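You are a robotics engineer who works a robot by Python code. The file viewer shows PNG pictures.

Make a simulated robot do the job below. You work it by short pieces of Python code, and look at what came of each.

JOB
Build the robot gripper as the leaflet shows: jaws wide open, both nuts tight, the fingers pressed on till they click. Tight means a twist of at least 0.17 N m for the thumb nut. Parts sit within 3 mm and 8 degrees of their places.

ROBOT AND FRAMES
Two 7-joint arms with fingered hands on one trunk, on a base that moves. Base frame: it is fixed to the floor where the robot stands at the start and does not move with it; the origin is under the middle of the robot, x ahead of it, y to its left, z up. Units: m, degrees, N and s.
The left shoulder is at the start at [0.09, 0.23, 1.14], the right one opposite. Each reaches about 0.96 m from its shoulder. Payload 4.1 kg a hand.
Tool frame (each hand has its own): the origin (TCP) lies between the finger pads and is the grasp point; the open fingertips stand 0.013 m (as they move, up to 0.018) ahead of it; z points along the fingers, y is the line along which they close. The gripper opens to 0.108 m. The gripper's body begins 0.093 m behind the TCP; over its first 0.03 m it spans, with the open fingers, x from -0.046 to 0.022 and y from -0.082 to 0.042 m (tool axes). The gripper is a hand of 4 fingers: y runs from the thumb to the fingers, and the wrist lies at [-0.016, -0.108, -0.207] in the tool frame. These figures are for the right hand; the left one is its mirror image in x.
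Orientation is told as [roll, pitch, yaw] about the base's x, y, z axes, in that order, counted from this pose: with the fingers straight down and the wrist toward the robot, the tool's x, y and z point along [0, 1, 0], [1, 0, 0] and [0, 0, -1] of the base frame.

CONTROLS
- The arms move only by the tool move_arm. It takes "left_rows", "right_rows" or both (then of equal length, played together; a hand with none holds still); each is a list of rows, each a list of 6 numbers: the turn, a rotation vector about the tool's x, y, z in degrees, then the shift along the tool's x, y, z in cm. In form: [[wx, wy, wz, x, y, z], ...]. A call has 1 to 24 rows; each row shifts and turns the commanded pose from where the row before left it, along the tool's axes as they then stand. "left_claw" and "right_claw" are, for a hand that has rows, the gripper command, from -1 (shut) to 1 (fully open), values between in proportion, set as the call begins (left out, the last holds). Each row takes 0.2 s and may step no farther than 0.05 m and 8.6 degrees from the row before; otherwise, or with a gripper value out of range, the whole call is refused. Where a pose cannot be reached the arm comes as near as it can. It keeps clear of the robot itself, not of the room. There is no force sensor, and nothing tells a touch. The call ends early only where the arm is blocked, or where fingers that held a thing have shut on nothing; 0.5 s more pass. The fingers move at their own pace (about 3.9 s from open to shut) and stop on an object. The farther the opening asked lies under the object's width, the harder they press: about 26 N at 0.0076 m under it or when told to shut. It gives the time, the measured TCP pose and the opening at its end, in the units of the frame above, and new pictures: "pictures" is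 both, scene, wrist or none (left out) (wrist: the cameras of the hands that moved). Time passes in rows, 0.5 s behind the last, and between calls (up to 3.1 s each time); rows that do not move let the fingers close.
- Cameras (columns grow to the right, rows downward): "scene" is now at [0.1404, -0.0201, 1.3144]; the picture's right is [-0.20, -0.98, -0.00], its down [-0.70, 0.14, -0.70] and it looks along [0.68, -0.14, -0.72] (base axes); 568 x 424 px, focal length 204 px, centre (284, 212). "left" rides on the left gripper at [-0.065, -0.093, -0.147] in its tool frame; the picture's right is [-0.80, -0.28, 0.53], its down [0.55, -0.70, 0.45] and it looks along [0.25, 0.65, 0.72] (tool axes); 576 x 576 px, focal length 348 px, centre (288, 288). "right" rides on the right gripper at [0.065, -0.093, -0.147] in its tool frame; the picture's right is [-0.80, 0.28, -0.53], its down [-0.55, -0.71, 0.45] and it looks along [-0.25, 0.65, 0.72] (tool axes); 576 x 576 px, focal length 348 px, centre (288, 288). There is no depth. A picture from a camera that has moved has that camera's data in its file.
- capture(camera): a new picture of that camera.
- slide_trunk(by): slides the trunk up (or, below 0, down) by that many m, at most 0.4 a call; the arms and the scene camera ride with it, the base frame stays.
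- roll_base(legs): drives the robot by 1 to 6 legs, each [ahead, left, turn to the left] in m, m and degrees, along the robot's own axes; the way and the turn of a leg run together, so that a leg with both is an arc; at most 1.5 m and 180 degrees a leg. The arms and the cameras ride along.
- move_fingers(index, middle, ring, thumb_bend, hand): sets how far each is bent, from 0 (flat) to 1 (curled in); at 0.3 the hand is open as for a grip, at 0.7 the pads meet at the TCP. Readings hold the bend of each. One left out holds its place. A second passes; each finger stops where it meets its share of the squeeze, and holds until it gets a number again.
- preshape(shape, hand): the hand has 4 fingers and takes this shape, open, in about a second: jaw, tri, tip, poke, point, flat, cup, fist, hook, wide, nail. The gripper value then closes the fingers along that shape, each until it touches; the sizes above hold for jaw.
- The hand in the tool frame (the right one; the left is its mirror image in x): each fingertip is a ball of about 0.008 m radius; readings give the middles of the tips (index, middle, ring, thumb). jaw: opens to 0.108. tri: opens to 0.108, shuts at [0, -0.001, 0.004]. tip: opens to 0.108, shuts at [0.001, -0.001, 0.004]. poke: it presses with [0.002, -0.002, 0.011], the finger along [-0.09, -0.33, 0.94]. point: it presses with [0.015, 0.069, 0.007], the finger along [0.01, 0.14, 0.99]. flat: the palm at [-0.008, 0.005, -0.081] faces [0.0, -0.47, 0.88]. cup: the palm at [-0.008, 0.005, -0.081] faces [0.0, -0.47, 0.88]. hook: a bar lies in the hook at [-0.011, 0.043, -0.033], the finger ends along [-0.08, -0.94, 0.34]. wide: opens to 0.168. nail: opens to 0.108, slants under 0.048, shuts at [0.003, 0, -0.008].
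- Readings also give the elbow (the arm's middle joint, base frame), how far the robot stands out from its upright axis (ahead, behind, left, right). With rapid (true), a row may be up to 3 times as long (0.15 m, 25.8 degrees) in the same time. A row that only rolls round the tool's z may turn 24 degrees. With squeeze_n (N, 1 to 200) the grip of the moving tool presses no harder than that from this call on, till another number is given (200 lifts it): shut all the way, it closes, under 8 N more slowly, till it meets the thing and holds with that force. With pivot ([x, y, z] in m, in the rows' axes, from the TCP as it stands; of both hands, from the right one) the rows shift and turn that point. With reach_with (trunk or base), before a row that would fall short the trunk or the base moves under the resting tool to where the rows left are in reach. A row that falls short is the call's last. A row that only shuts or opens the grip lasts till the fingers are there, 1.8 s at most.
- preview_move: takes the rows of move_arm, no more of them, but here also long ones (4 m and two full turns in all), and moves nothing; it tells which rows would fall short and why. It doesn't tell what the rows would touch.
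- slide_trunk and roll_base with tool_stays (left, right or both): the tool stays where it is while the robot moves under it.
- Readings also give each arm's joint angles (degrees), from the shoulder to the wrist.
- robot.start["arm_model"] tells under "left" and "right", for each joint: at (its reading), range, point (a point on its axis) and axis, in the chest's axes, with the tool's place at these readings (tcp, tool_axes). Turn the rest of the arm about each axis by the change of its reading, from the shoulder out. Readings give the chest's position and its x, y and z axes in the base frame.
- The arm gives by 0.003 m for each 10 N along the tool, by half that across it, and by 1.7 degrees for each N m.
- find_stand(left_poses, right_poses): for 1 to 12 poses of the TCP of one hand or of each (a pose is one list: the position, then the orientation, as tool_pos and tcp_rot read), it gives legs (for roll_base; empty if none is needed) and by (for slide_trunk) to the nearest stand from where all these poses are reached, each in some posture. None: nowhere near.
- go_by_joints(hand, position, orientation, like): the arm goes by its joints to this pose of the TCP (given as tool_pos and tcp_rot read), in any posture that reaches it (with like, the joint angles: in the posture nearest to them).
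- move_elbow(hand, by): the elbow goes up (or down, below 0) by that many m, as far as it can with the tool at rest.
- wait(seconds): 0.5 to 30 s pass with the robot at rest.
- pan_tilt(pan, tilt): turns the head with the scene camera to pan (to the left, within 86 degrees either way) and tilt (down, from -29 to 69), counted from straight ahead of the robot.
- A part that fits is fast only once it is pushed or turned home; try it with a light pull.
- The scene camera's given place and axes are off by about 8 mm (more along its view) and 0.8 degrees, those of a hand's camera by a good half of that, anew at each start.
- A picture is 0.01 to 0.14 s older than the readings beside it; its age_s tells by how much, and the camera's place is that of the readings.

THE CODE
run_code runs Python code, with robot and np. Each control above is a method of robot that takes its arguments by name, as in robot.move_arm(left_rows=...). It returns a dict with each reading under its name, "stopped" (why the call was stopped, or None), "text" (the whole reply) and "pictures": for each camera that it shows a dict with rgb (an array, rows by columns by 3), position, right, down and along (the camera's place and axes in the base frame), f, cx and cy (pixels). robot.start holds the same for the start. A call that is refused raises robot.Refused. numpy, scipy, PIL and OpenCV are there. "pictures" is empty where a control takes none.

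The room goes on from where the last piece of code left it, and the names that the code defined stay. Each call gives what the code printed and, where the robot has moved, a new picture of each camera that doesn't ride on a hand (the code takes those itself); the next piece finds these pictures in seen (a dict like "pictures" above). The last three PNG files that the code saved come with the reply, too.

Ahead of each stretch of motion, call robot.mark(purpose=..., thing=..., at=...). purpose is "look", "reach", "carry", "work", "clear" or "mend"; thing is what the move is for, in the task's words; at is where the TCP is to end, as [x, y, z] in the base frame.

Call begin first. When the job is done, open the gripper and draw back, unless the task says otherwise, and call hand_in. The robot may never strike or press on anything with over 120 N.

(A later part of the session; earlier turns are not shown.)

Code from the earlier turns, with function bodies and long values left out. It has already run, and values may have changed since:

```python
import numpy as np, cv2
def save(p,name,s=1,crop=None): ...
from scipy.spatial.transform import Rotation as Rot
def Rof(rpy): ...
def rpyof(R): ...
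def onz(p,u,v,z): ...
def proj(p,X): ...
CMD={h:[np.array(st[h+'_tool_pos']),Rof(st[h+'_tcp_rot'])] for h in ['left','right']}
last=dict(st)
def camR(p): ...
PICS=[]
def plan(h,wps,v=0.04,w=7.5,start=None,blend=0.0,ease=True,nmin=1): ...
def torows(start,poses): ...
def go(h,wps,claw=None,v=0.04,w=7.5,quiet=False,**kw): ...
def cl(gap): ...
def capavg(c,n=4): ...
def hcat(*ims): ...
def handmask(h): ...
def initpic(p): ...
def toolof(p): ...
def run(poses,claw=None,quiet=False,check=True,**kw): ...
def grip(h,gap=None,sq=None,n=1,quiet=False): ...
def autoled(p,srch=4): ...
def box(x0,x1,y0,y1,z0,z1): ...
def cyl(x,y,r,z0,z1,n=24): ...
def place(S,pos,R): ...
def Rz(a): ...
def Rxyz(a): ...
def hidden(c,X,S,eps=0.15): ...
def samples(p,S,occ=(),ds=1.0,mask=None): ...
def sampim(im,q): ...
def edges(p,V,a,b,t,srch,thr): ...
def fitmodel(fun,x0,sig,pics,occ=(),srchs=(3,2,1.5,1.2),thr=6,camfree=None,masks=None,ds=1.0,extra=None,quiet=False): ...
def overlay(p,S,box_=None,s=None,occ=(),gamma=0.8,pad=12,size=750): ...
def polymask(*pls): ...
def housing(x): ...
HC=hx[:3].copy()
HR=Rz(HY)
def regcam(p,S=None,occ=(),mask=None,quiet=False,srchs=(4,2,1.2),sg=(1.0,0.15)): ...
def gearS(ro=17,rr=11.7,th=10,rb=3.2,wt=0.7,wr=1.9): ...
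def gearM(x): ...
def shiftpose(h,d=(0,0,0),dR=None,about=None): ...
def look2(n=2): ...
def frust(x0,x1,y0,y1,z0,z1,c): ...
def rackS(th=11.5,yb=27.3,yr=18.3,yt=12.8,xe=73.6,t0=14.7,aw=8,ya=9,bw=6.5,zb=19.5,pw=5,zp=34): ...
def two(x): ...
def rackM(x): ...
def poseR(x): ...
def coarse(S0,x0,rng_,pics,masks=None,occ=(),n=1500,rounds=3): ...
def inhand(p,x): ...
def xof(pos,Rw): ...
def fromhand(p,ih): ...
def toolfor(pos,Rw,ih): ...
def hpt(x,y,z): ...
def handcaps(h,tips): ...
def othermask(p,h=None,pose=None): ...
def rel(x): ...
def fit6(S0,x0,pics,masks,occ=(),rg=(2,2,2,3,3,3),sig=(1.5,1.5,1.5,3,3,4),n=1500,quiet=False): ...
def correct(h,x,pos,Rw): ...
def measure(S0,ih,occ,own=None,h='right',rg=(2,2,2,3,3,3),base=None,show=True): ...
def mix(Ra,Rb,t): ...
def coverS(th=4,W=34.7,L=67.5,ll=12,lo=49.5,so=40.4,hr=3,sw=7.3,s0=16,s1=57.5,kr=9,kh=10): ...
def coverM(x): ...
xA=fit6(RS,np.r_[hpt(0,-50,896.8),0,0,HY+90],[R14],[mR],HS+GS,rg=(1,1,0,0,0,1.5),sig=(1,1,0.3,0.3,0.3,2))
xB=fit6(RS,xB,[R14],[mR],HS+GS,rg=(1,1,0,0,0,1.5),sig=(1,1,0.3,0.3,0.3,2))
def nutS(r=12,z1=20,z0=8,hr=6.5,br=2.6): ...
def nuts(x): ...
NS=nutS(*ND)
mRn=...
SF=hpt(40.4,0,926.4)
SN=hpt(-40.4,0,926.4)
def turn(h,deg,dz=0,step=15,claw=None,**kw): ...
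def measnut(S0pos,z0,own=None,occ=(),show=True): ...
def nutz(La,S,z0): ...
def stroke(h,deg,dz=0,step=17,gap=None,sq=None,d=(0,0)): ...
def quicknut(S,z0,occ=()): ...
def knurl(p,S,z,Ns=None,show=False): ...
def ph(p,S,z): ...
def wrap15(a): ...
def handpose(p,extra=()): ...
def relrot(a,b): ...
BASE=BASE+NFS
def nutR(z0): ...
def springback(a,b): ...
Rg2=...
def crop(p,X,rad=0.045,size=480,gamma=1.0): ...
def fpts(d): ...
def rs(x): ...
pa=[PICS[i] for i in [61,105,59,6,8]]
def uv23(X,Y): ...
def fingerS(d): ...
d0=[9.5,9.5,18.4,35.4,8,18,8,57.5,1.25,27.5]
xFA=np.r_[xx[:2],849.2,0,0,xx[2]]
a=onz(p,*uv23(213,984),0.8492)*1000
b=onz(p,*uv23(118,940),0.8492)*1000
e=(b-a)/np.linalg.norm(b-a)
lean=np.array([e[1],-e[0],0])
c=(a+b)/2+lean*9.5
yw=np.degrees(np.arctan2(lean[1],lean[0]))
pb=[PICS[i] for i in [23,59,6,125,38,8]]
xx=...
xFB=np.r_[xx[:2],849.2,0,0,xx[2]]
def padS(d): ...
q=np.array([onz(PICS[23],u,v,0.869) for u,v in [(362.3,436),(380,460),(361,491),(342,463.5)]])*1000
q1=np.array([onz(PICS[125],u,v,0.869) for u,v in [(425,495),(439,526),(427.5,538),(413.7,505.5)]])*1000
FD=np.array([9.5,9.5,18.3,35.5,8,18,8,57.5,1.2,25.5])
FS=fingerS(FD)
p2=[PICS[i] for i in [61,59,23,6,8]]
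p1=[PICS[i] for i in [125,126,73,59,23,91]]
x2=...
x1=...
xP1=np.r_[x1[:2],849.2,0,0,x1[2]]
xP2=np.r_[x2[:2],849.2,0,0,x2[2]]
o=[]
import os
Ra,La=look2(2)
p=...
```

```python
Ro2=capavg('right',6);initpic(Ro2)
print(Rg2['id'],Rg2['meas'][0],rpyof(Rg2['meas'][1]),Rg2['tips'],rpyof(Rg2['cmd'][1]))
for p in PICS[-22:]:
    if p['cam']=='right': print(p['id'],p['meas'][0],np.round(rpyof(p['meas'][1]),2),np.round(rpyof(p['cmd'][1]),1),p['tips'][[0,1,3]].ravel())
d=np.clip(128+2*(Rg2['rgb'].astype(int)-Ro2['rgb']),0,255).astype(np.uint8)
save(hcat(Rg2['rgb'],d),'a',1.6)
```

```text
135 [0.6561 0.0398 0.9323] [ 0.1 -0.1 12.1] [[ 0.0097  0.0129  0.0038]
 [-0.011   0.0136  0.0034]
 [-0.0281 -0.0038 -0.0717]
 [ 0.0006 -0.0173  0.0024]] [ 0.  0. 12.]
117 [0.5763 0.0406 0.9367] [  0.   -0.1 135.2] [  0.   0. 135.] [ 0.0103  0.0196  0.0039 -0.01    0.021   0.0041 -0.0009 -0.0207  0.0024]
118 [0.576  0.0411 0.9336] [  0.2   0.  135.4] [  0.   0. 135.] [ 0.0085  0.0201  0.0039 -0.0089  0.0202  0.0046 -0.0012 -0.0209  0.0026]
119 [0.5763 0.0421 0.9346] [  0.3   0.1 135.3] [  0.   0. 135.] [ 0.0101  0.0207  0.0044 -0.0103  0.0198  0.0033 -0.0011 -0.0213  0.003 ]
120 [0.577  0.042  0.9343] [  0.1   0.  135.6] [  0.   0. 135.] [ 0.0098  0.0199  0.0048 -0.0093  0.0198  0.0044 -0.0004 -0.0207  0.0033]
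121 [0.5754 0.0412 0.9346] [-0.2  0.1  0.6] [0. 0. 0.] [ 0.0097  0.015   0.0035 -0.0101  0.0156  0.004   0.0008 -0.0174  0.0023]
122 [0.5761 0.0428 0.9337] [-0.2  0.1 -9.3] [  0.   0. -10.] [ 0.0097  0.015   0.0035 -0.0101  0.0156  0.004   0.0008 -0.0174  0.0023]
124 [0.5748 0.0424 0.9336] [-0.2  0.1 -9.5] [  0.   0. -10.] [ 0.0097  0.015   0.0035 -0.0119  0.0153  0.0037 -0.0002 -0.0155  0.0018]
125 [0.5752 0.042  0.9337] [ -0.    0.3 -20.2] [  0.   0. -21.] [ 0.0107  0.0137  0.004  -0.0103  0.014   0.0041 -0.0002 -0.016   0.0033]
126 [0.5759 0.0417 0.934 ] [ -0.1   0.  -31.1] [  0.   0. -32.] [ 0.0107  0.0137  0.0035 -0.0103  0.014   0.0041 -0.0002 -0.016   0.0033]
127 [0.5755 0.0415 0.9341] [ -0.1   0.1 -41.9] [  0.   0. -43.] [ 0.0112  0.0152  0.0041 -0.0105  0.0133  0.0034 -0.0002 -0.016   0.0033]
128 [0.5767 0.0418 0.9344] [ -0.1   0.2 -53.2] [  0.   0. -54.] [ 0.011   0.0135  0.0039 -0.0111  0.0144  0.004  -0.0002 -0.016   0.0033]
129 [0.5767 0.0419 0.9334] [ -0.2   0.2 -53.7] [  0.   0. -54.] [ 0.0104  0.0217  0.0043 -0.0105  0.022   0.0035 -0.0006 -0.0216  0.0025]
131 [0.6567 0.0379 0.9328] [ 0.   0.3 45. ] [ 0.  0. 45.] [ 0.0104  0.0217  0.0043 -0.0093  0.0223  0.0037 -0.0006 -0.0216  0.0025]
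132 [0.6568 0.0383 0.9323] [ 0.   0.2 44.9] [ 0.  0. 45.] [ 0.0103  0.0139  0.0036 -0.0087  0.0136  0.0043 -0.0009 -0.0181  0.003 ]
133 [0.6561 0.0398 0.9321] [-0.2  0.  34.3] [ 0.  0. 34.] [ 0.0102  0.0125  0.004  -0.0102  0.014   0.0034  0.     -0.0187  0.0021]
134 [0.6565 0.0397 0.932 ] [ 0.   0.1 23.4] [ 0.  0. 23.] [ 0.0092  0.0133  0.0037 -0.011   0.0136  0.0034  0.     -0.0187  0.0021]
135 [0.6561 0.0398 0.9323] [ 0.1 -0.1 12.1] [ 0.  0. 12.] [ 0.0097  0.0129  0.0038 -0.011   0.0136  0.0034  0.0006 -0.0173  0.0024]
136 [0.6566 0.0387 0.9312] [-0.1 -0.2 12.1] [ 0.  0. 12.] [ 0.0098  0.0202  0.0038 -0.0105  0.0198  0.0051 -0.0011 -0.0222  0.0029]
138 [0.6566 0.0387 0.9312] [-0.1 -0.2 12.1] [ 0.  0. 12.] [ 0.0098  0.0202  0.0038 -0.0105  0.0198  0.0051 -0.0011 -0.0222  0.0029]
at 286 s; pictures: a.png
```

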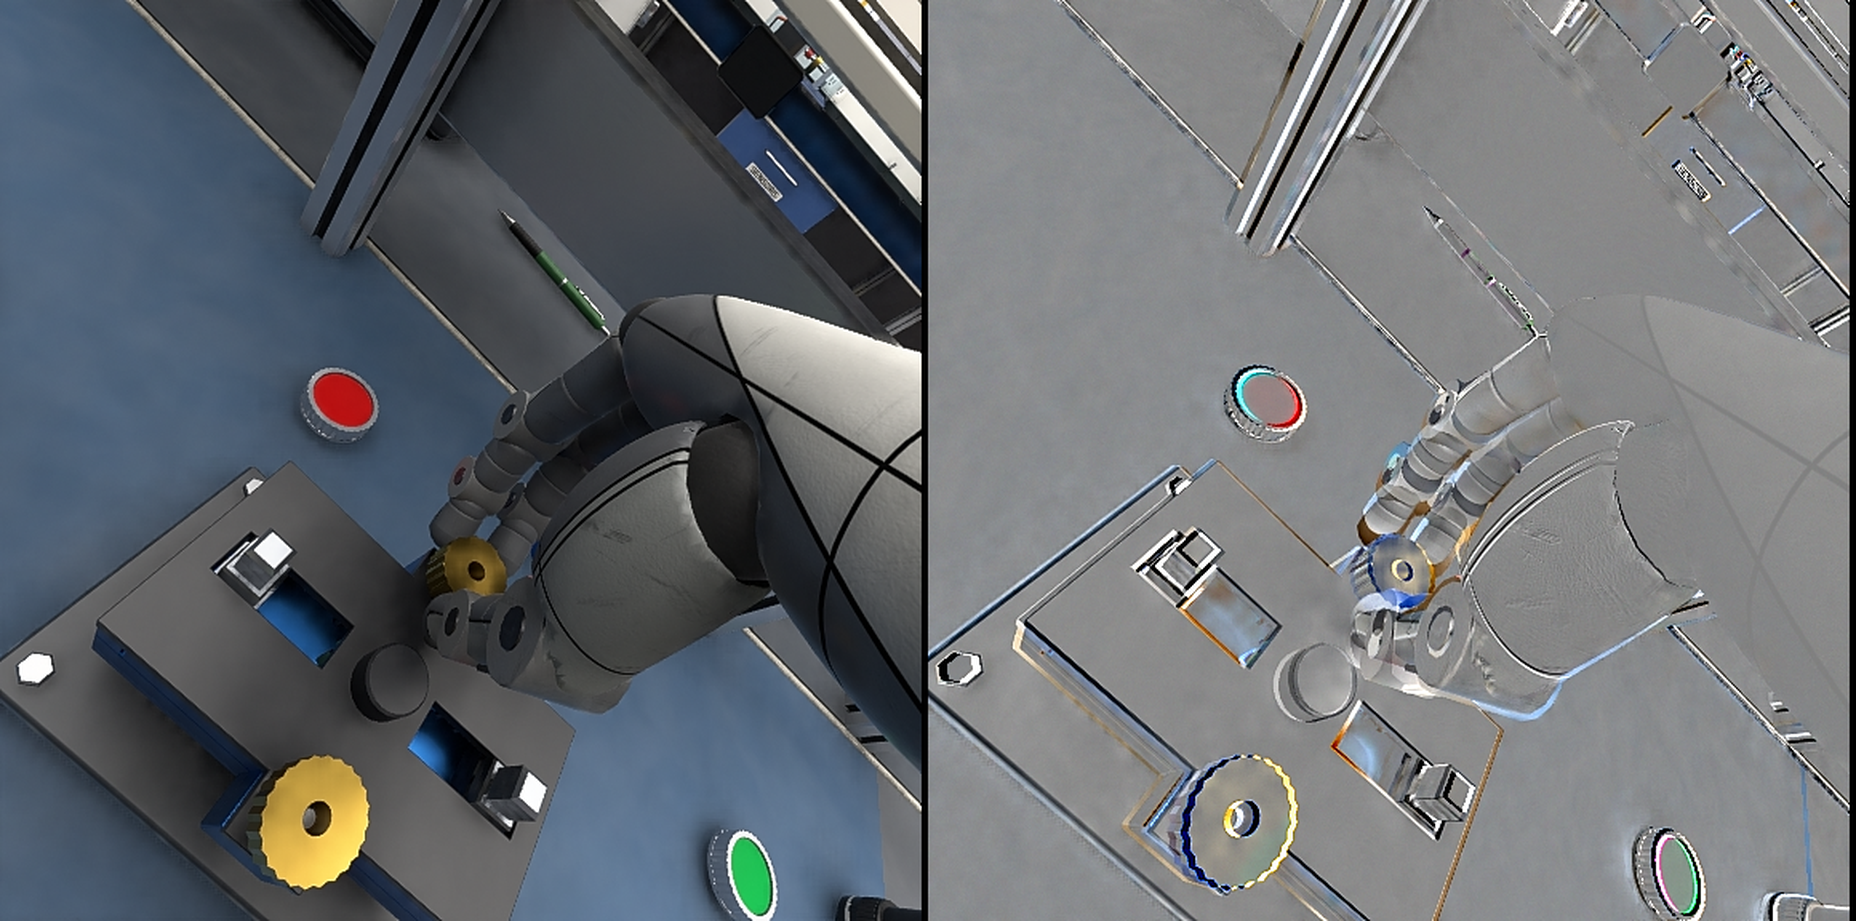

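```python
def relrot(a,b):
    ga=cv2.cvtColor(a['rgb'],cv2.COLOR_RGB2GRAY);gb=cv2.cvtColor(b['rgb'],cv2.COLOR_RGB2GRAY)
    gb=np.clip(gb*(ga.mean()/gb.mean()),0,255).astype(np.uint8)
    ga=cv2.GaussianBlur(ga,(0,0),0.8);gb=cv2.GaussianBlur(gb,(0,0),0.8)
    pt=cv2.goodFeaturesToTrack(ga,400,0.004,6,mask=handmask('right'));q,stt,err=cv2.calcOpticalFlowPyrLK(ga,gb,pt,None,winSize=(15,15),maxLevel=2)
    ok=(stt[:,0]>0)&(err[:,0]<6);return pt[ok,0]+0.5,q[ok,0]+0.5
springback(Rg2,Ro2);springback(PICS[128],PICS[129]);springback(PICS[131],PICS[132])
NNS=place(NS,np.r_[SN[:2],914],np.eye(3));BASE2=BASE+NNS
for i in [131,132,133,134,135,138]:
    p=PICS[i];regcam(p,S=BASE2,mask=mRn,quiet=True,sg=(2.0,0.5));t,R=toolof(p)
    print(i,(t*1000).round(1),np.round(rpyof(R),2),np.round(rpyof(p['cmd'][1]),1),ph(p,SF,914))
```

```text
240 [-0.1839 -0.0081 -0.1719] [ 1.1623 -0.8773 -0.3227]
318 [-0.0694 -0.0201 -0.58  ] [ 0.7548 -0.5746 -0.0514]
301 [ 0.0257  0.0279 -0.0745] [ 0.2226  0.5664 -0.3783]
131 [656.3  39.7 932.7] [-0.47  0.03 45.08] [ 0.  0. 45.] (np.float64(2.9), np.float64(0.119), np.float64(45.08))
132 [656.5  40.  932.3] [-0.43  0.01 44.96] [ 0.  0. 45.] (np.float64(2.6), np.float64(0.054), np.float64(44.96))
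133 [656.4  40.5 932.2] [-0.57 -0.04 34.34] [ 0.  0. 34.] (np.float64(3.3), np.float64(0.044), np.float64(34.34))
134 [656.8  40.6 932.2] [ 0.05 -0.27 23.48] [ 0.  0. 23.] (np.float64(1.2), np.float64(0.093), np.float64(23.48))
135 [656.   41.6 932.4] [ 0.08 -0.77 12.3 ] [ 0.  0. 12.] (np.float64(1.9), np.float64(0.071), np.float64(12.3))
138 [656.8  40.  932.2] [-0.15 -0.76 12.12] [ 0.  0. 12.] (np.float64(2.2), np.float64(0.056), np.float64(12.12))
at 286 s; pictures: none, as the robot has not moved
```

```python
def pickpose(x,yaw,z,dy=1.0,dx=0.0):
    R=Rof([0,0,yaw]);return (np.r_[x[:2],z]+R@np.array([dx,dy,0]))/1000,R
yA=xFA[5]-270
pA,RA=pickpose(xFA,yA,880)
p0=CMD['right'][0]
wp=[(np.r_[p0[:2],0.957],[0,0,12],0.02),(np.r_[p0[0],0.01,0.975],[0,0,5]),(np.r_[0.646,-0.36,0.96],[0,0,-80]),(np.r_[pA[:2],0.93],RA),(pA,RA,0.02)]
ps=plan('right',wp);print(len(ps))
print(robot.preview_move(right_rows=torows(CMD['right'],ps))['text'])
robot.mark(purpose='reach',thing='first white finger',at=[round(float(v),4) for v in pickpose(xFA,yA,867)[0]])
go('right',wp[:1],quiet=True) if 0 else None
run({'right':ps},{'right':cl(0.032)})
print(last['right_elbow'] if 'right_elbow' in last else last.keys(),last['right_fingertips'])
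Ra=capavg('right',3);initpic(Ra)
save(hcat(cv2.resize(Ra['rgb'],(800,800)),overlay(Ra,place(FS,xFA[:3],poseR(xFA)),size=800,pad=50)),'a')
```

```text
19
every row is in reach
right fingertips at the last pose, as now bent (base frame): [[0.654, -0.416, 0.877], [0.633, -0.417, 0.877], [0.616, -0.392, 0.948], [0.641, -0.374, 0.878]]
right t 290.1 pos [0.6428, -0.3974, 0.8812] rot [-0.3, 0.0, -87.7] err mm [-1.  -1.2  1.2] cmdrot [  0.    0.  -87.7] gap 0.0303 q [60.0, 57.8, -78.4, 98.7, 54.4, -100.8, 144.0] stop None
[0.3611, -0.4967, 1.1812] [[0.0093, 0.0239, 0.0046], [-0.0084, 0.0247, 0.0036], [-0.0271, -0.0076, -0.0602], [-0.0018, -0.0245, 0.0034]]
at 290 s; pictures: scene, a.png
```

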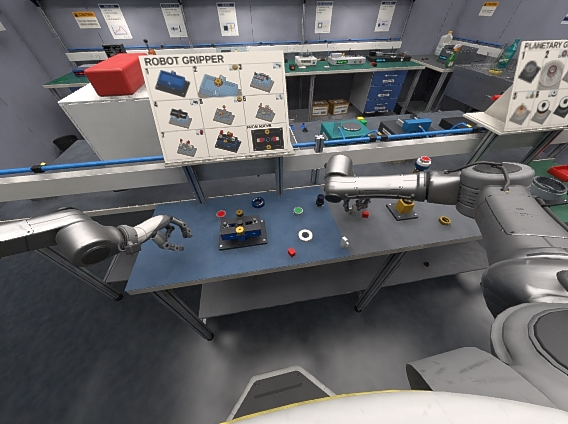

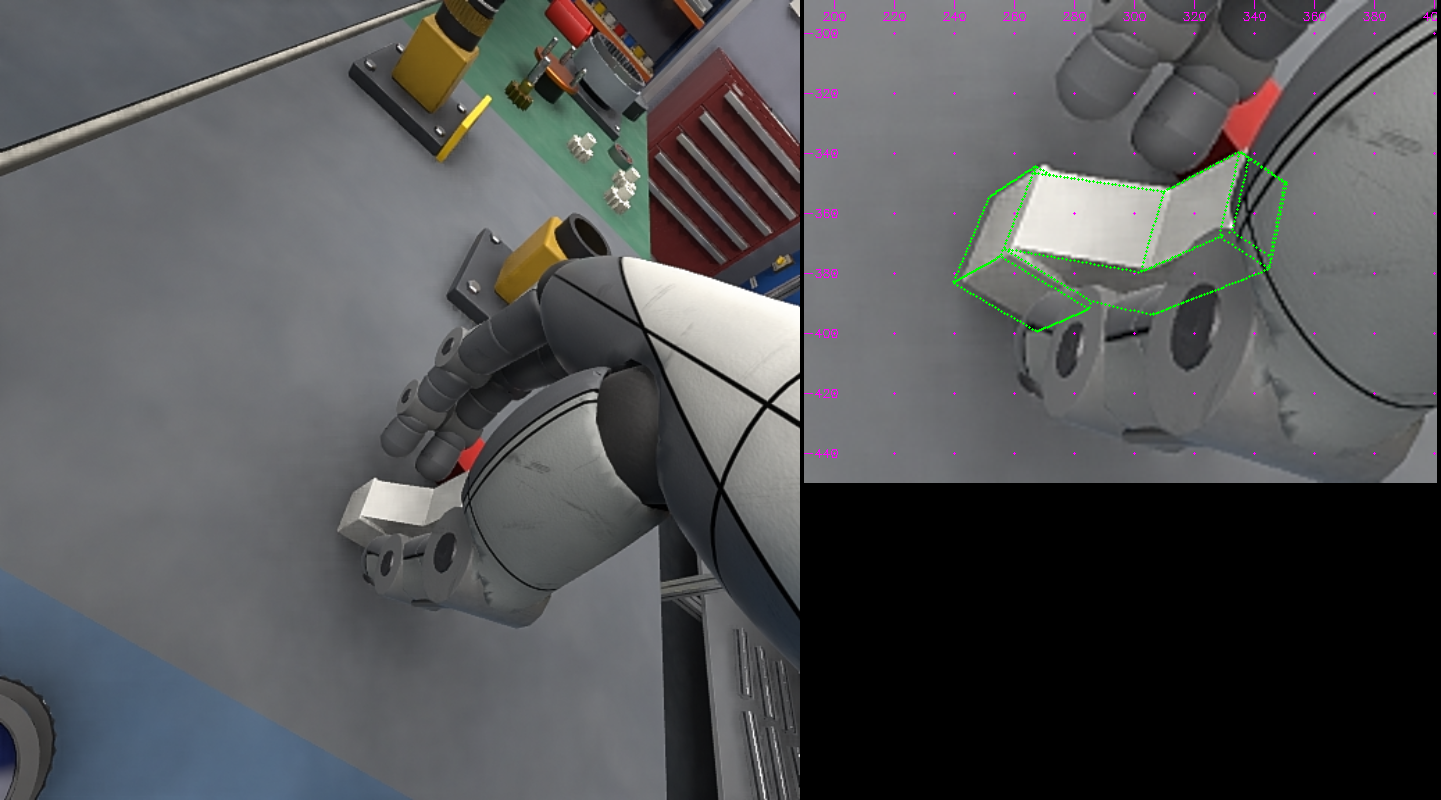

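```python
Lref=capavg('left',6);regcam(Lref,S=BASE2,mask=handmask('left'))
S=place(FS,xFA[:3],poseR(xFA));print(inhand(Ra,xFA)[0])
regcam(Ra,S=S,mask=mRn,sg=(0.7,0.1),srchs=(2,1.5,1.2));ih=inhand(Ra,xFA);print(ih[0])
d=CMD['right'][1]@(ih[0]-np.array([0,-1,17.3]));print(d)
assert np.abs(d[:2]).max()<2.5 and -16.5<d[2]<-12
go('right',[shiftpose('right',d)],v=0.007)
grip('right',sq=16)
Ra=capavg('right',4);initpic(Ra)
save(hcat(cv2.resize(Ra['rgb'],(800,800)),overlay(Ra,S,size=900,pad=50)),'a')
```

```text
fit n [2190] med 0.26 x [0.] sd [0.]
  cam 140 [-1.08 -0.85  0.57] [-0.16 -0.07  0.04]
[ 1.3477 -2.5422 32.0267]
fit n [124] med 0.15 x [0.] sd [0.]
  cam 139 [ 0.76  0.68 -0.63] [-0.01 -0.08  0.03]
[ 0.3238 -1.7648 31.2469]
[  0.2933   0.777  -13.9469]
right t 291.0 pos [0.6435, -0.3948, 0.8687] rot [-0.3, 0.0, -87.7] err mm [-0.6  0.6  2.6] cmdrot [  0.    0.  -87.7] gap 0.0303 q [59.0, 56.7, -78.8, 97.4, 53.4, -99.9, 144.2] stop None
right t 292.5 pos [0.6436, -0.3949, 0.8688] rot [-0.3, 0.0, -87.7] err mm [-0.5  0.5  2.7] cmdrot [  0.    0.  -87.7] gap 0.0129 q [59.0, 56.7, -78.8, 97.4, 53.4, -99.9, 144.2] stop None
[[0.0102, 0.0137, 0.0044], [-0.0096, 0.0154, 0.0038], [-0.0273, -0.0062, -0.0653], [-0.0002, -0.0159, 0.0029]] [0.65, 0.65, 0.99, 0.65]
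at 292 s; pictures: scene, a.png
```

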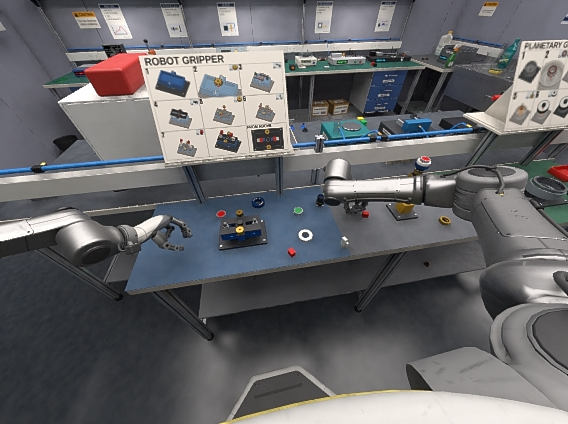

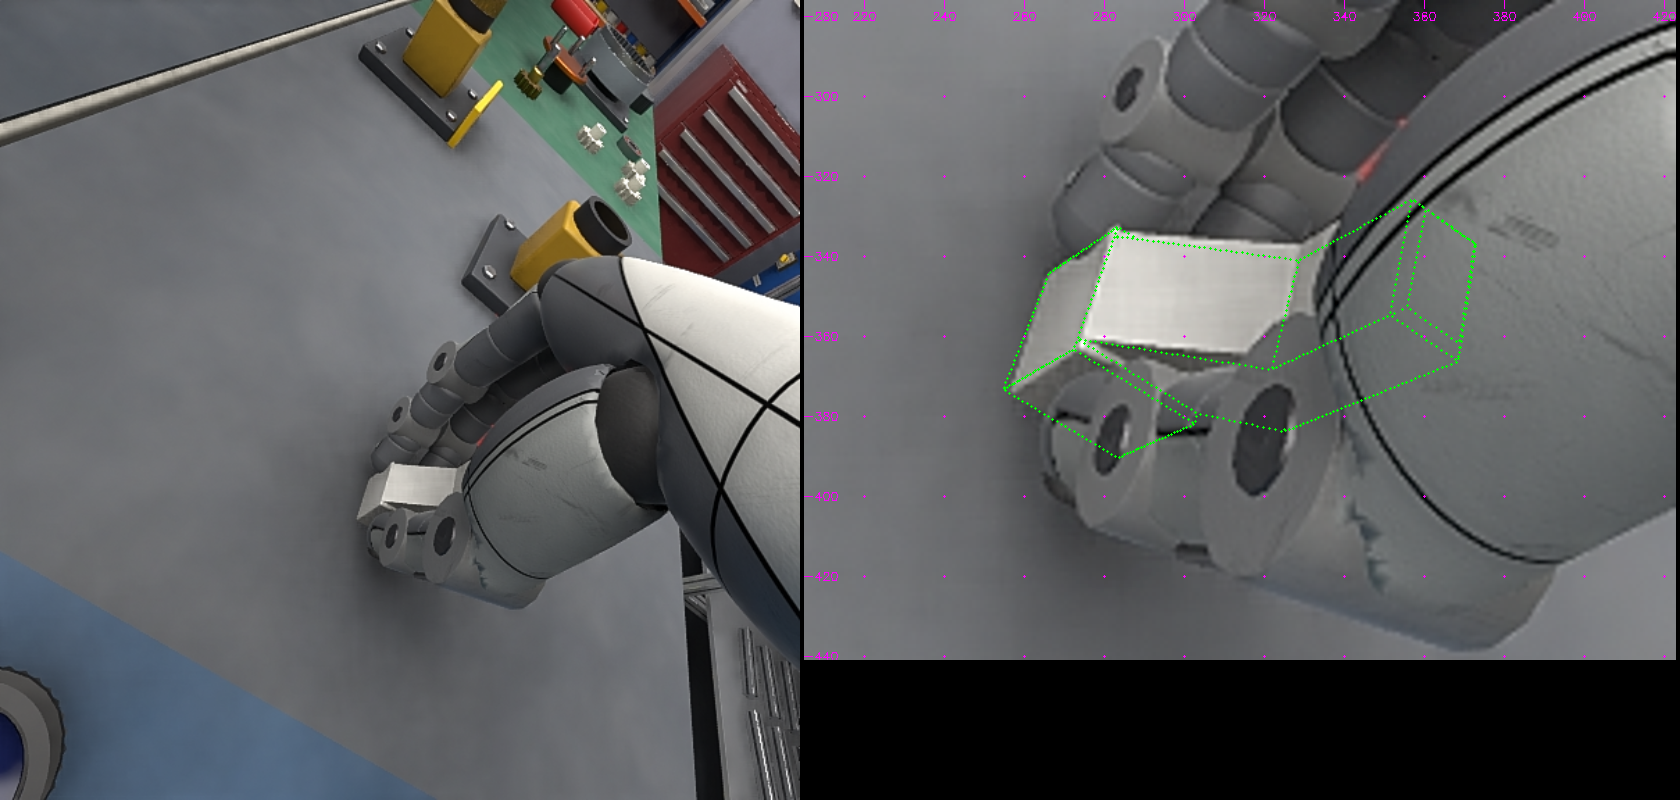

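```python
def polymask(pts,base=None):
    m=np.full((576,576),255,np.uint8) if base is None else base.copy();cv2.fillPoly(m,[np.array(pts,np.int32)],0);return m
# thumb and palm in front of the part
mRf=mRn.copy();cv2.fillPoly(mRf,[np.array([(240,335),(280,326),(338,326),(338,420),(240,420)],np.int32)],255)
mRf=polymask([(262,392),(265,376),(275,367),(290,366),(296,368),(312,365),(322,354),(331,352),(332,342),(338,328),(360,300),(400,300),(400,440),(300,430),(268,405)],mRf)
x=fit6(FS,xFA,[Ra],[mRf],rg=(1.5,1.5,1,4,4,4),sig=(1,1,0.5,4,4,4),quiet=True);print(x.round(2));ihF=inhand(Ra,x);print(ihF)
Sx=place(FS,x[:3],poseR(x));RpickA=Ra
save(hcat(cv2.resize((Ra['rgb']*(0.5+mRf[...,None]/510)).astype(np.uint8),(800,800)),overlay(Ra,Sx,size=900,pad=50)),'a')
print(xA,xB,rel(xA),rel(xB)); print([(np.round(HR.T@(s['V'].min(0)-np.r_[HC[:2],0]),1),np.round(HR.T@(s['V'].max(0)-np.r_[HC[:2],0]),1)) for s in BASE[-9:]])
```

```text
[ 643.19 -395.73  848.96    1.64    1.17  185.54]
(array([-0.5322,  0.7628, 18.7459]), array([[-0.9983,  0.0556,  0.0148],
       [ 0.056 ,  0.998 ,  0.0283],
       [-0.0132,  0.0291, -0.9995]]))
[616.1546  -9.4146 896.7316  -0.0688  -0.2013  89.7196] [619.2725  90.4856 896.6533  -0.2917   0.1247 -91.4493] [  0.41 -50.33 896.73  -0.07  -0.2   91.58] [  0.27  49.62 896.65  -0.29   0.12 -89.58]
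[(array([ -6.3, -57.3, 908.1]), array([  7. , -43.3, 916.2])), (array([ -4.4, -55.3, 916.2]), array([  5. , -45.3, 928.8])), (array([ -4.4, -55.3, 928.7]), array([  5. , -45.3, 929.8])), (array([ -6.4,  42.5, 908. ]), array([  7. ,  56.9, 916.2])), (array([ -4.5,  44.6, 916.1]), array([  5.1,  54.9, 928.7])), (array([ -4.5,  44.7, 928.6]), array([  5.1,  54.9, 929.7])), (array([ 28.5, -12.7, 921.9]), array([ 52.3,  12.7, 932.8])), (array([ 33.5,  -7.4, 914. ]), array([ 47.3,   7.4, 921.9])), (array([ 37.4,  -3.2, 932.8]), array([ 43.4,   3.2, 932.8]))]
at 292 s; pictures: a.png
```

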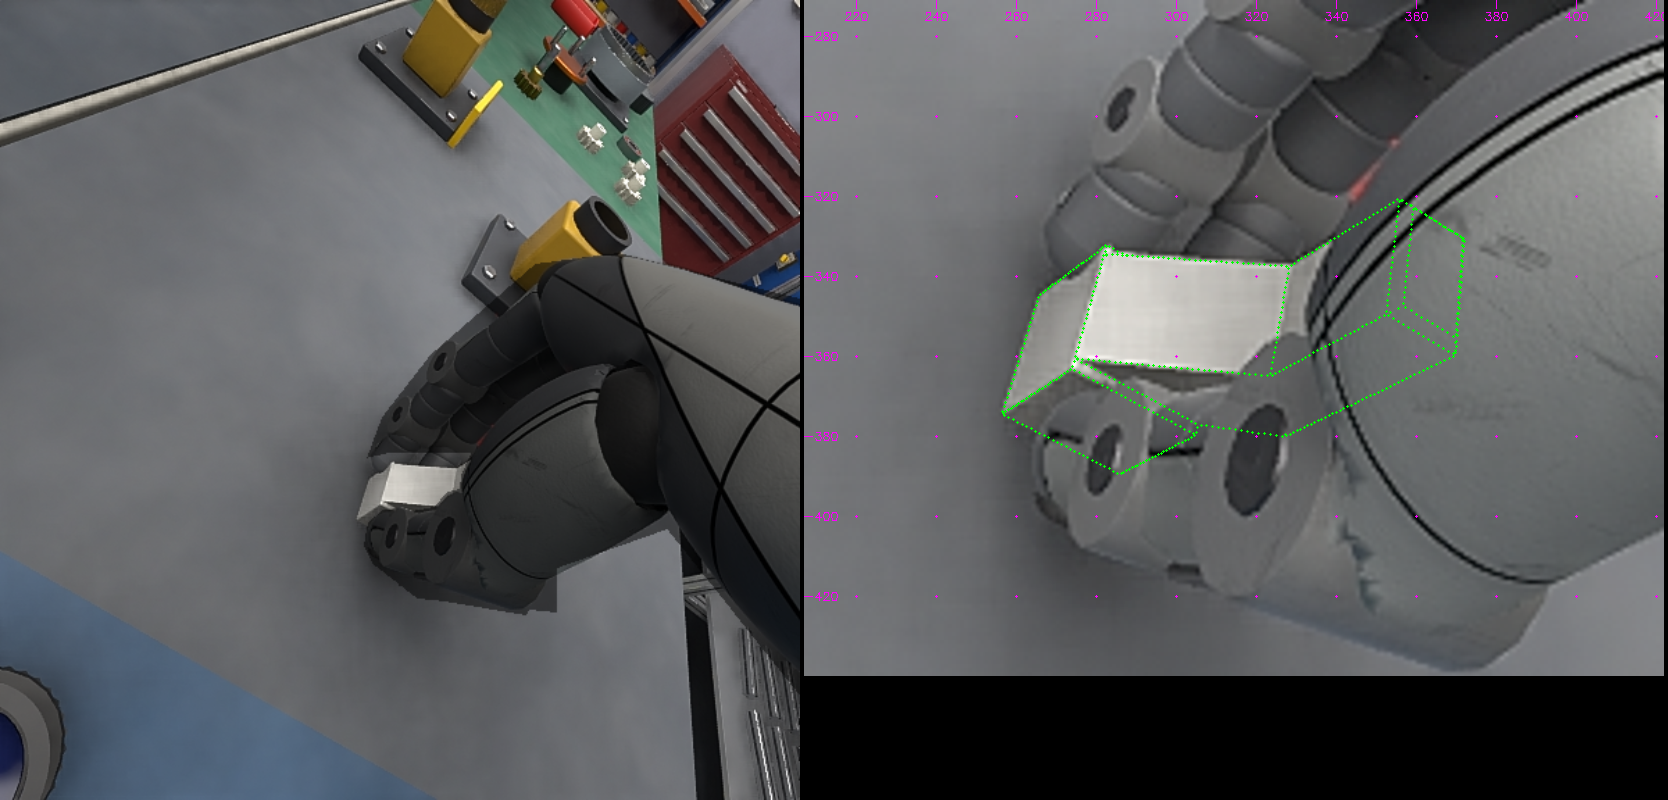

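```python
PEGP=BASE[-5]['V'].mean(0);PEGM=BASE[-8]['V'].mean(0);print(PEGP,PEGM)
RtP=Rz(-91.5);RtM=Rz(89.4)
pt,Rt=toolfor(np.r_[PEGP[:2],934.5],RtP,ihF);print(pt,rpyof(Rt))
p0,R0_=CMD['right']
robot.mark(purpose='carry',thing='first white finger',at=[round(float(v),4) for v in pt-[0,0,0.018]])
go('right',[(p0+[0,0,0.025],R0_,0.012),(np.r_[0.64,-0.33,0.955],[0,0,-75]),(np.r_[0.625,-0.06,0.98],[0,0,-25]),(np.r_[pt[0],pt[1]-0.012,0.975],Rt),(pt,Rt,0.012)])
xf,Ra,La=measure(FS,ihF,[],own=mRf,base=BASE2,rg=(2,2,2,5,5,5));print(inhand(Ra,xf),last['right_fingertips'],last['right_elbow'])
```

```text
[619.3286  90.6167 922.3993] [616.0642  -9.3837 922.4779]
[0.6181 0.091  0.9532] [ 0.8491 -1.621  -4.7088]
right t 296.7 pos [0.617, 0.0901, 0.9545] rot [0.9, -1.3, -4.7] err mm [-1.1 -0.9  1.3] cmdrot [ 0.8 -1.6 -4.7] gap 0.0124 q [79.3, 22.8, -87.6, 105.2, 39.7, -87.5, 109.4] stop None
expected [ -0.89  49.15 935.83   0.08   0.29 -89.52]
rigid    [ -0.13  50.34 933.79   0.07  -0.1  -89.43]
coarse [ -1.04  50.81 935.15  -0.94  -0.35 -89.61] fine [ -1.09  51.06 935.3   -0.45  -0.43 -89.14]
coarse [ -1.03  50.92 935.2   -0.6   -0.4  -89.25] fine [ -1.11  51.07 935.34  -0.44  -0.43 -89.12]
(array([ 0.1847, -0.2041, 17.1814]), array([[-0.9979,  0.061 ,  0.0233],
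       [ 0.0615,  0.9979,  0.0218],
       [-0.022 ,  0.0232, -0.9995]])) [[0.0098, 0.0124, 0.0048], [-0.0096, 0.0154, 0.0038], [-0.0262, -0.0053, -0.071], [-0.0007, -0.0154, 0.0028]] [0.4676, -0.2601, 1.2043]
at 297 s; pictures: scene, a.png
```

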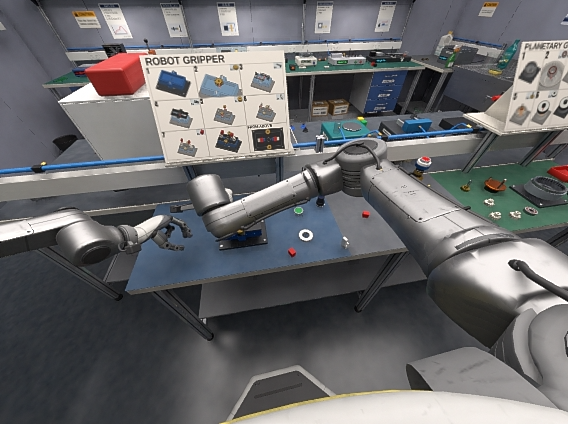

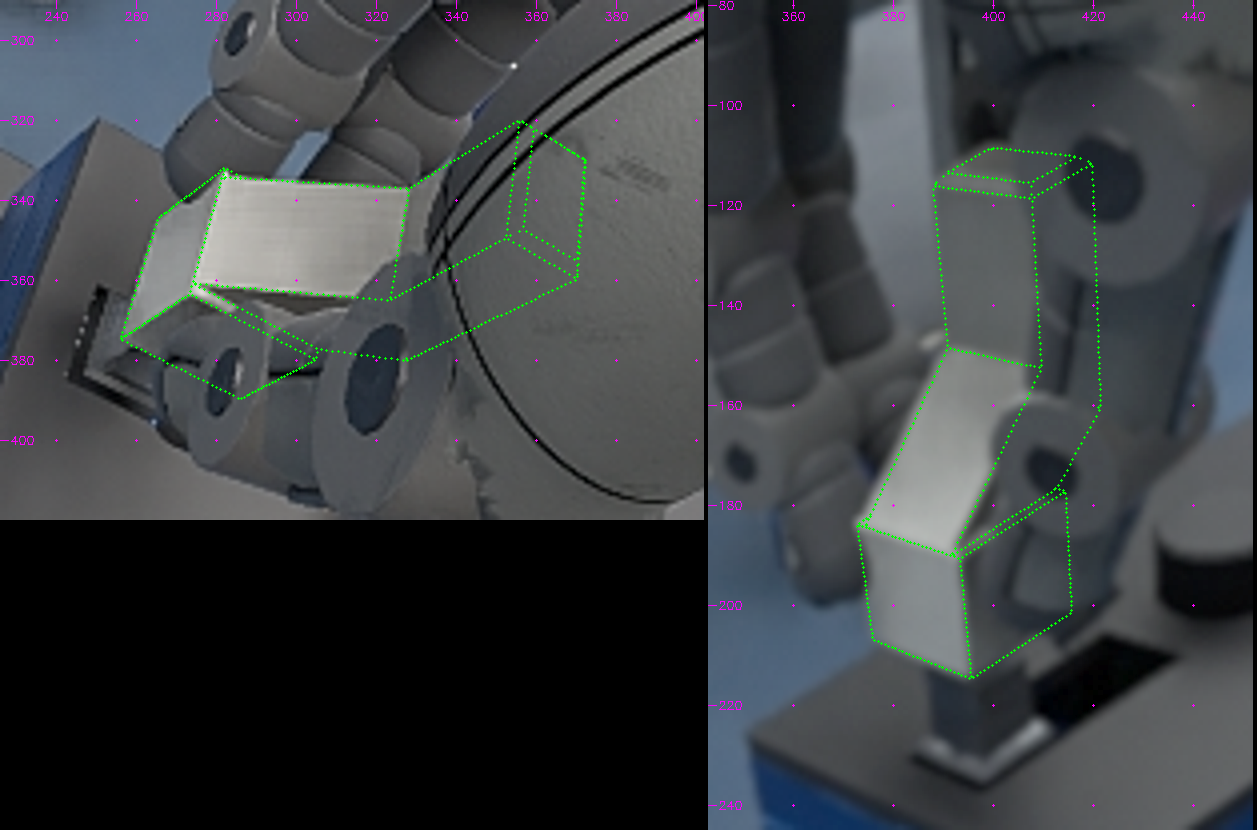

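```python
Sx=place(FS,xf[:3],poseR(xf))
print(np.round(toolof(Ra)[0]*1000,1),rpyof(toolof(Ra)[1]),La['position'],Lref['position'],Rot.from_matrix(camR(La).T@camR(Lref)).as_rotvec(degrees=True))
save(hcat(overlay(Ra,BASE2,box_=[180,280,420,520],occ=Sx,size=1000),overlay(La,BASE2,box_=[345,150,465,270],occ=Sx,size=1000)),'a')
save(hcat(overlay(Lref,BASE2,box_=[345,140,520,270],size=1400)),'b')
```

```text
[617.6  91.5 952.5] [ 0.9282 -1.7103 -4.5036] [0.4544 0.2489 1.0698] [0.4546 0.248  1.07  ] [-0.0382  0.077   0.0093]
at 297 s; pictures: a.png, b.png
```

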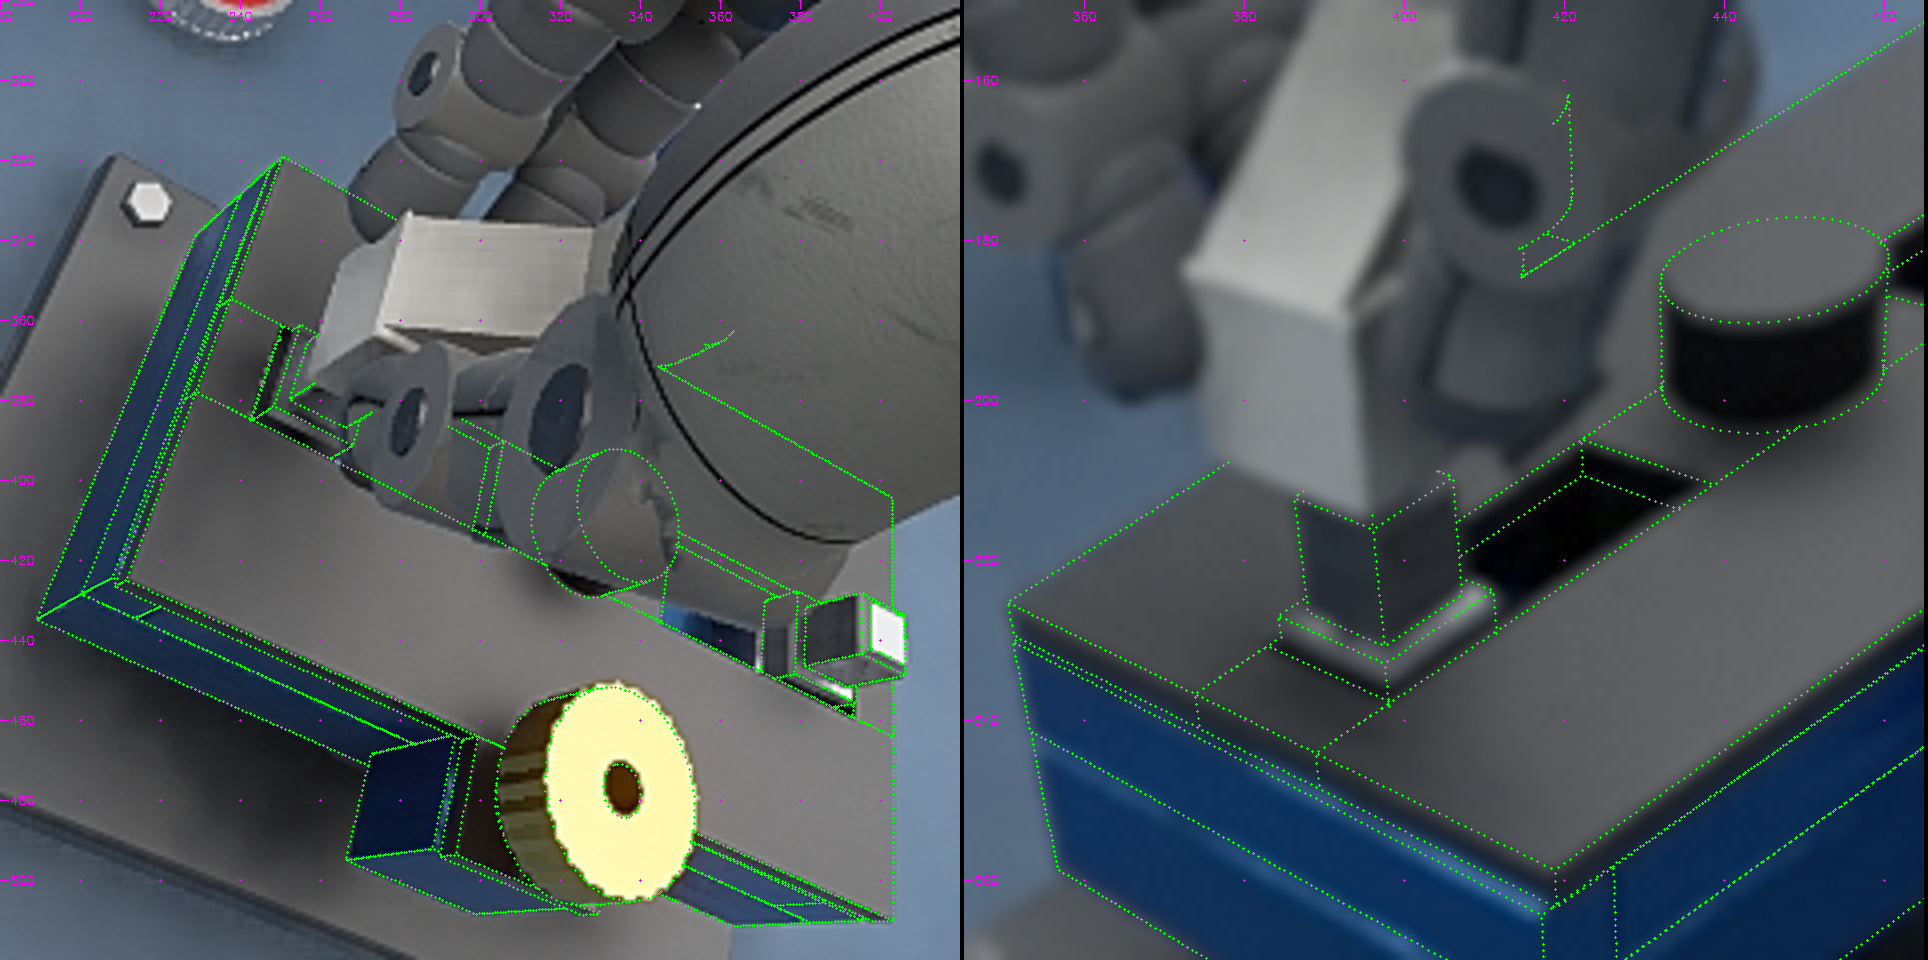

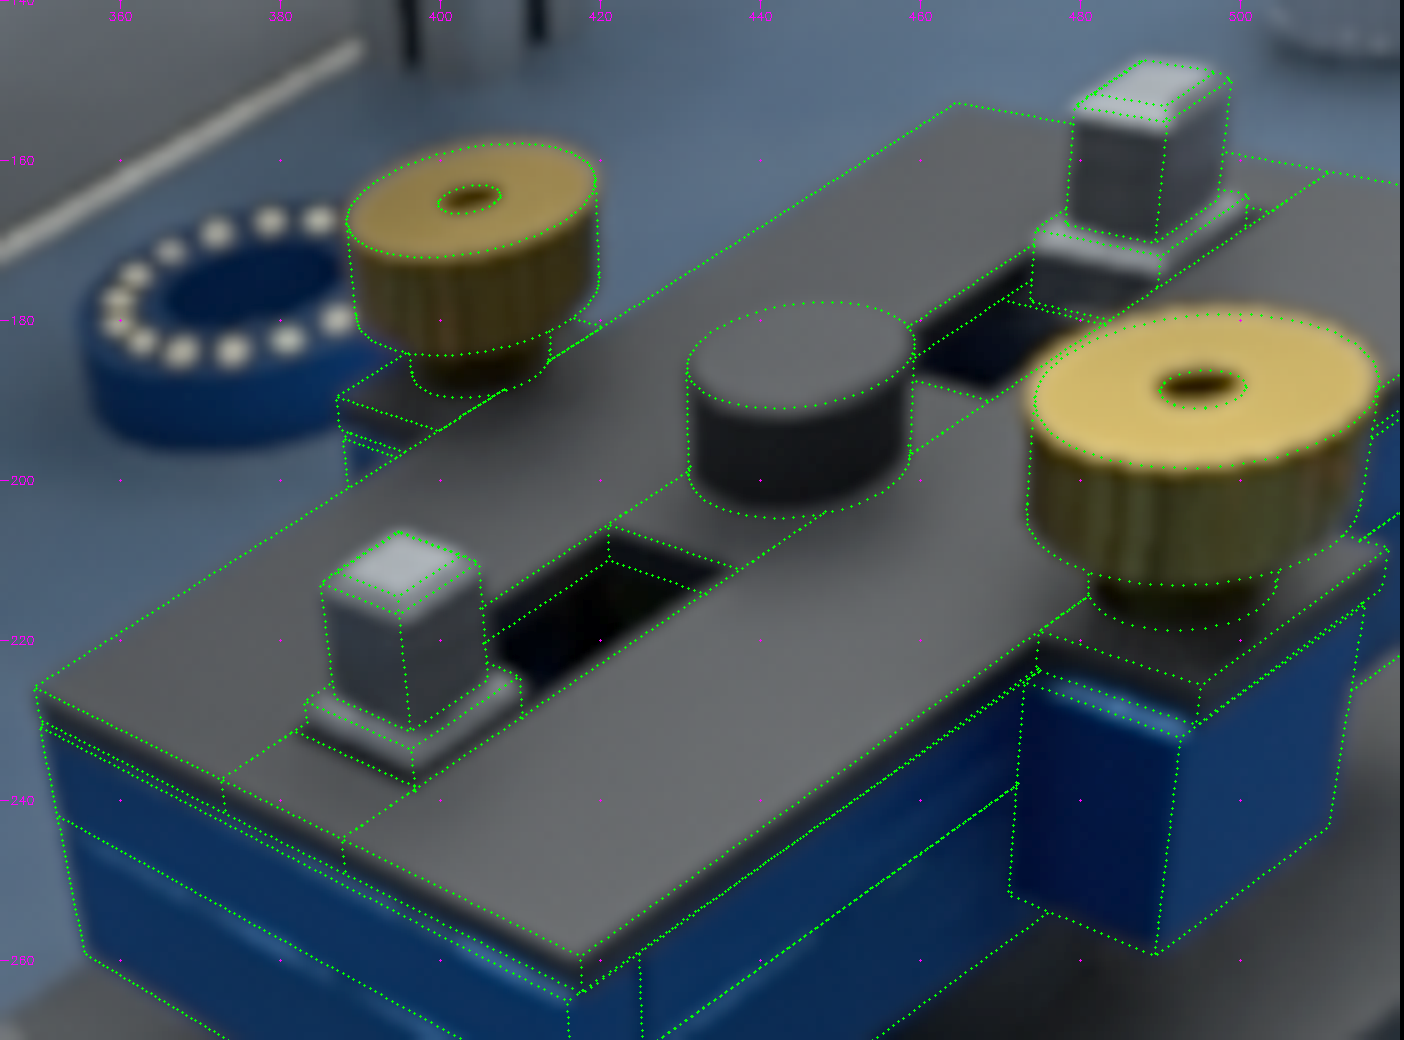

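```python
ihF=inhand(Ra,xf)
go('right',[correct('right',xf,np.r_[PEGP[:2],930.5],RtP)],v=0.003)
xf,Ra,La=measure(FS,ihF,[],own=mRf,base=BASE2,rg=(1,1,1,2,2,2));print(inhand(Ra,xf)[0],np.round(toolof(Ra)[0]*1000,1),rel(np.r_[PEGP,0,0,-91.5]))
```

```text
right t 297.6 pos [0.6186, 0.0894, 0.9478] rot [1.0, -1.4, -5.1] err mm [-1.  -0.1 -0.6] cmdrot [ 1.3 -1.2 -5.2] gap 0.0128 q [78.9, 22.6, -87.8, 104.5, 39.4, -87.4, 109.6] stop None
expected [ -0.32  49.25 930.77  -0.39  -0.08 -89.67]
rigid    [  0.64  49.96 930.26  -0.49  -0.45 -89.62]
coarse [  0.16  49.85 930.64  -0.63   0.07 -90.4 ] fine [  0.48  49.97 930.5   -0.21  -0.34 -89.99]
coarse [  0.29  49.86 930.64  -0.92  -0.24 -90.68] fine [  0.51  49.95 930.46  -0.25  -0.37 -89.96]
[ 0.169  -0.3306 16.9695] [619.3  90.4 947.4] [  0.33  49.75 922.4    0.     0.   -89.64]
at 298 s; pictures: scene, a.png
```

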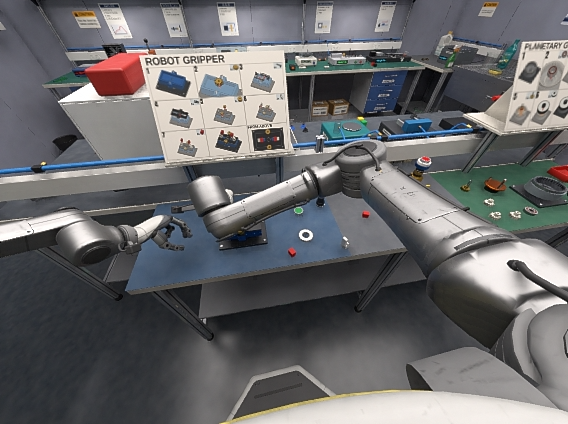

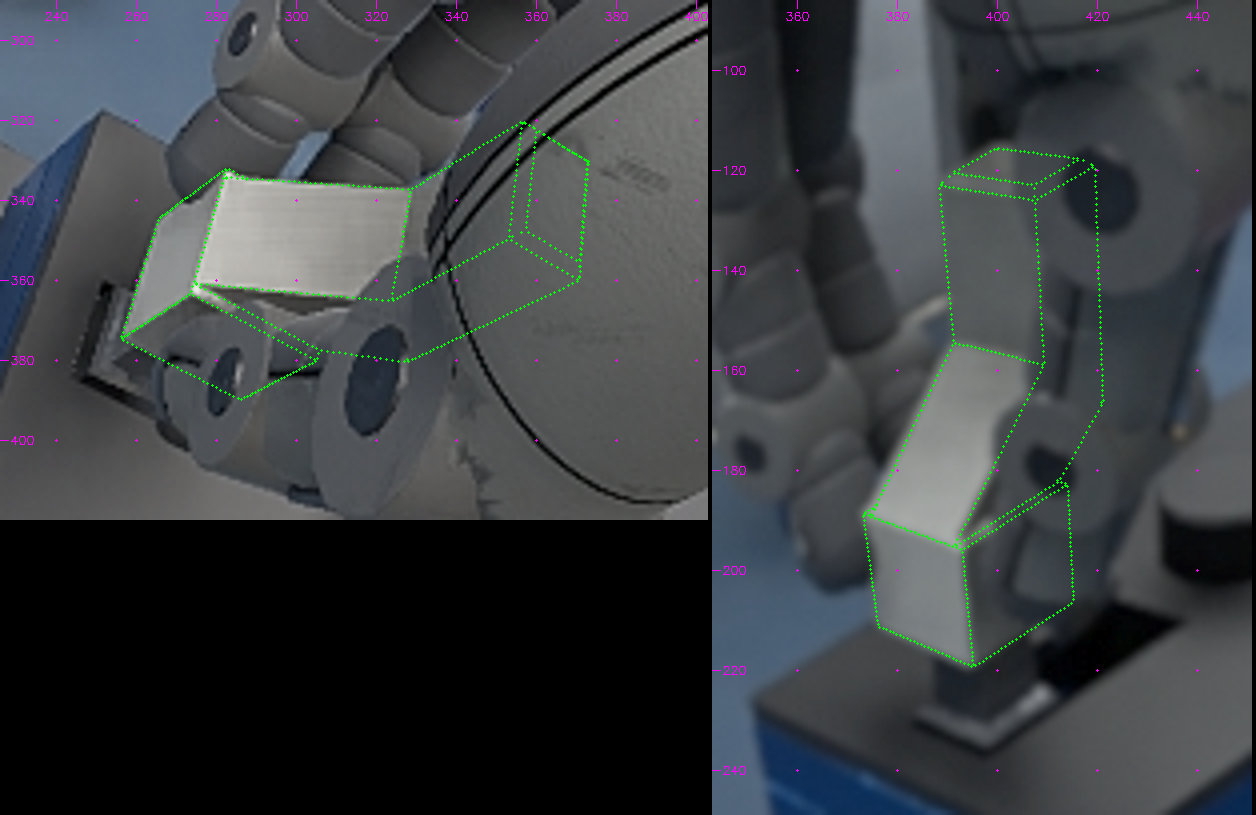

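```python
ihF=inhand(Ra,xf)
robot.mark(purpose='work',thing='first white finger',at=[0.6195,0.0895,0.932])
go('right',[shiftpose('right',(-0.1,-0.1,-7))],v=0.003)
def rep(): print('ih',inhand(Ra,xf)[0].round(1),'tool',np.round(toolof(Ra)[0]*1000,1),'cmd',(CMD['right'][0]*1000).round(1),last['right_fingertips'])
xf,Ra,La=measure(FS,ihF,[],own=mRf,base=BASE2,rg=(1,1,2.5,3,3,2));rep()
```

```text
right t 298.9 pos [0.6192, 0.0893, 0.9422] rot [1.0, -1.4, -5.1] err mm [-0.3 -0.1  0.8] cmdrot [ 1.3 -1.2 -5.2] gap 0.0132 q [78.3, 22.4, -88.1, 104.1, 38.8, -87.0, 109.6] stop None
expected [  0.14  48.52 925.46  -0.13   0.01 -89.97]
rigid    [  0.31  49.64 924.48  -0.21  -0.3  -89.89]
coarse [  0.13  49.46 924.23  -0.18   0.06 -90.16] fine [  0.16  49.66 924.34   0.31   0.04 -89.66]
coarse [  0.23  49.57 924.2    0.35  -0.05 -89.8 ] fine [  0.18  49.66 924.32   0.34   0.05 -89.64]
ih [ 0.2 -0.5 17.1] tool [619.1  90.1 941.5] cmd [619.5  89.4 941.4] [[0.0102, 0.0132, 0.0038], [-0.0096, 0.0154, 0.0038], [-0.0262, -0.0053, -0.071], [0.0, -0.0157, 0.0035]]
at 299 s; pictures: scene, a.png
```

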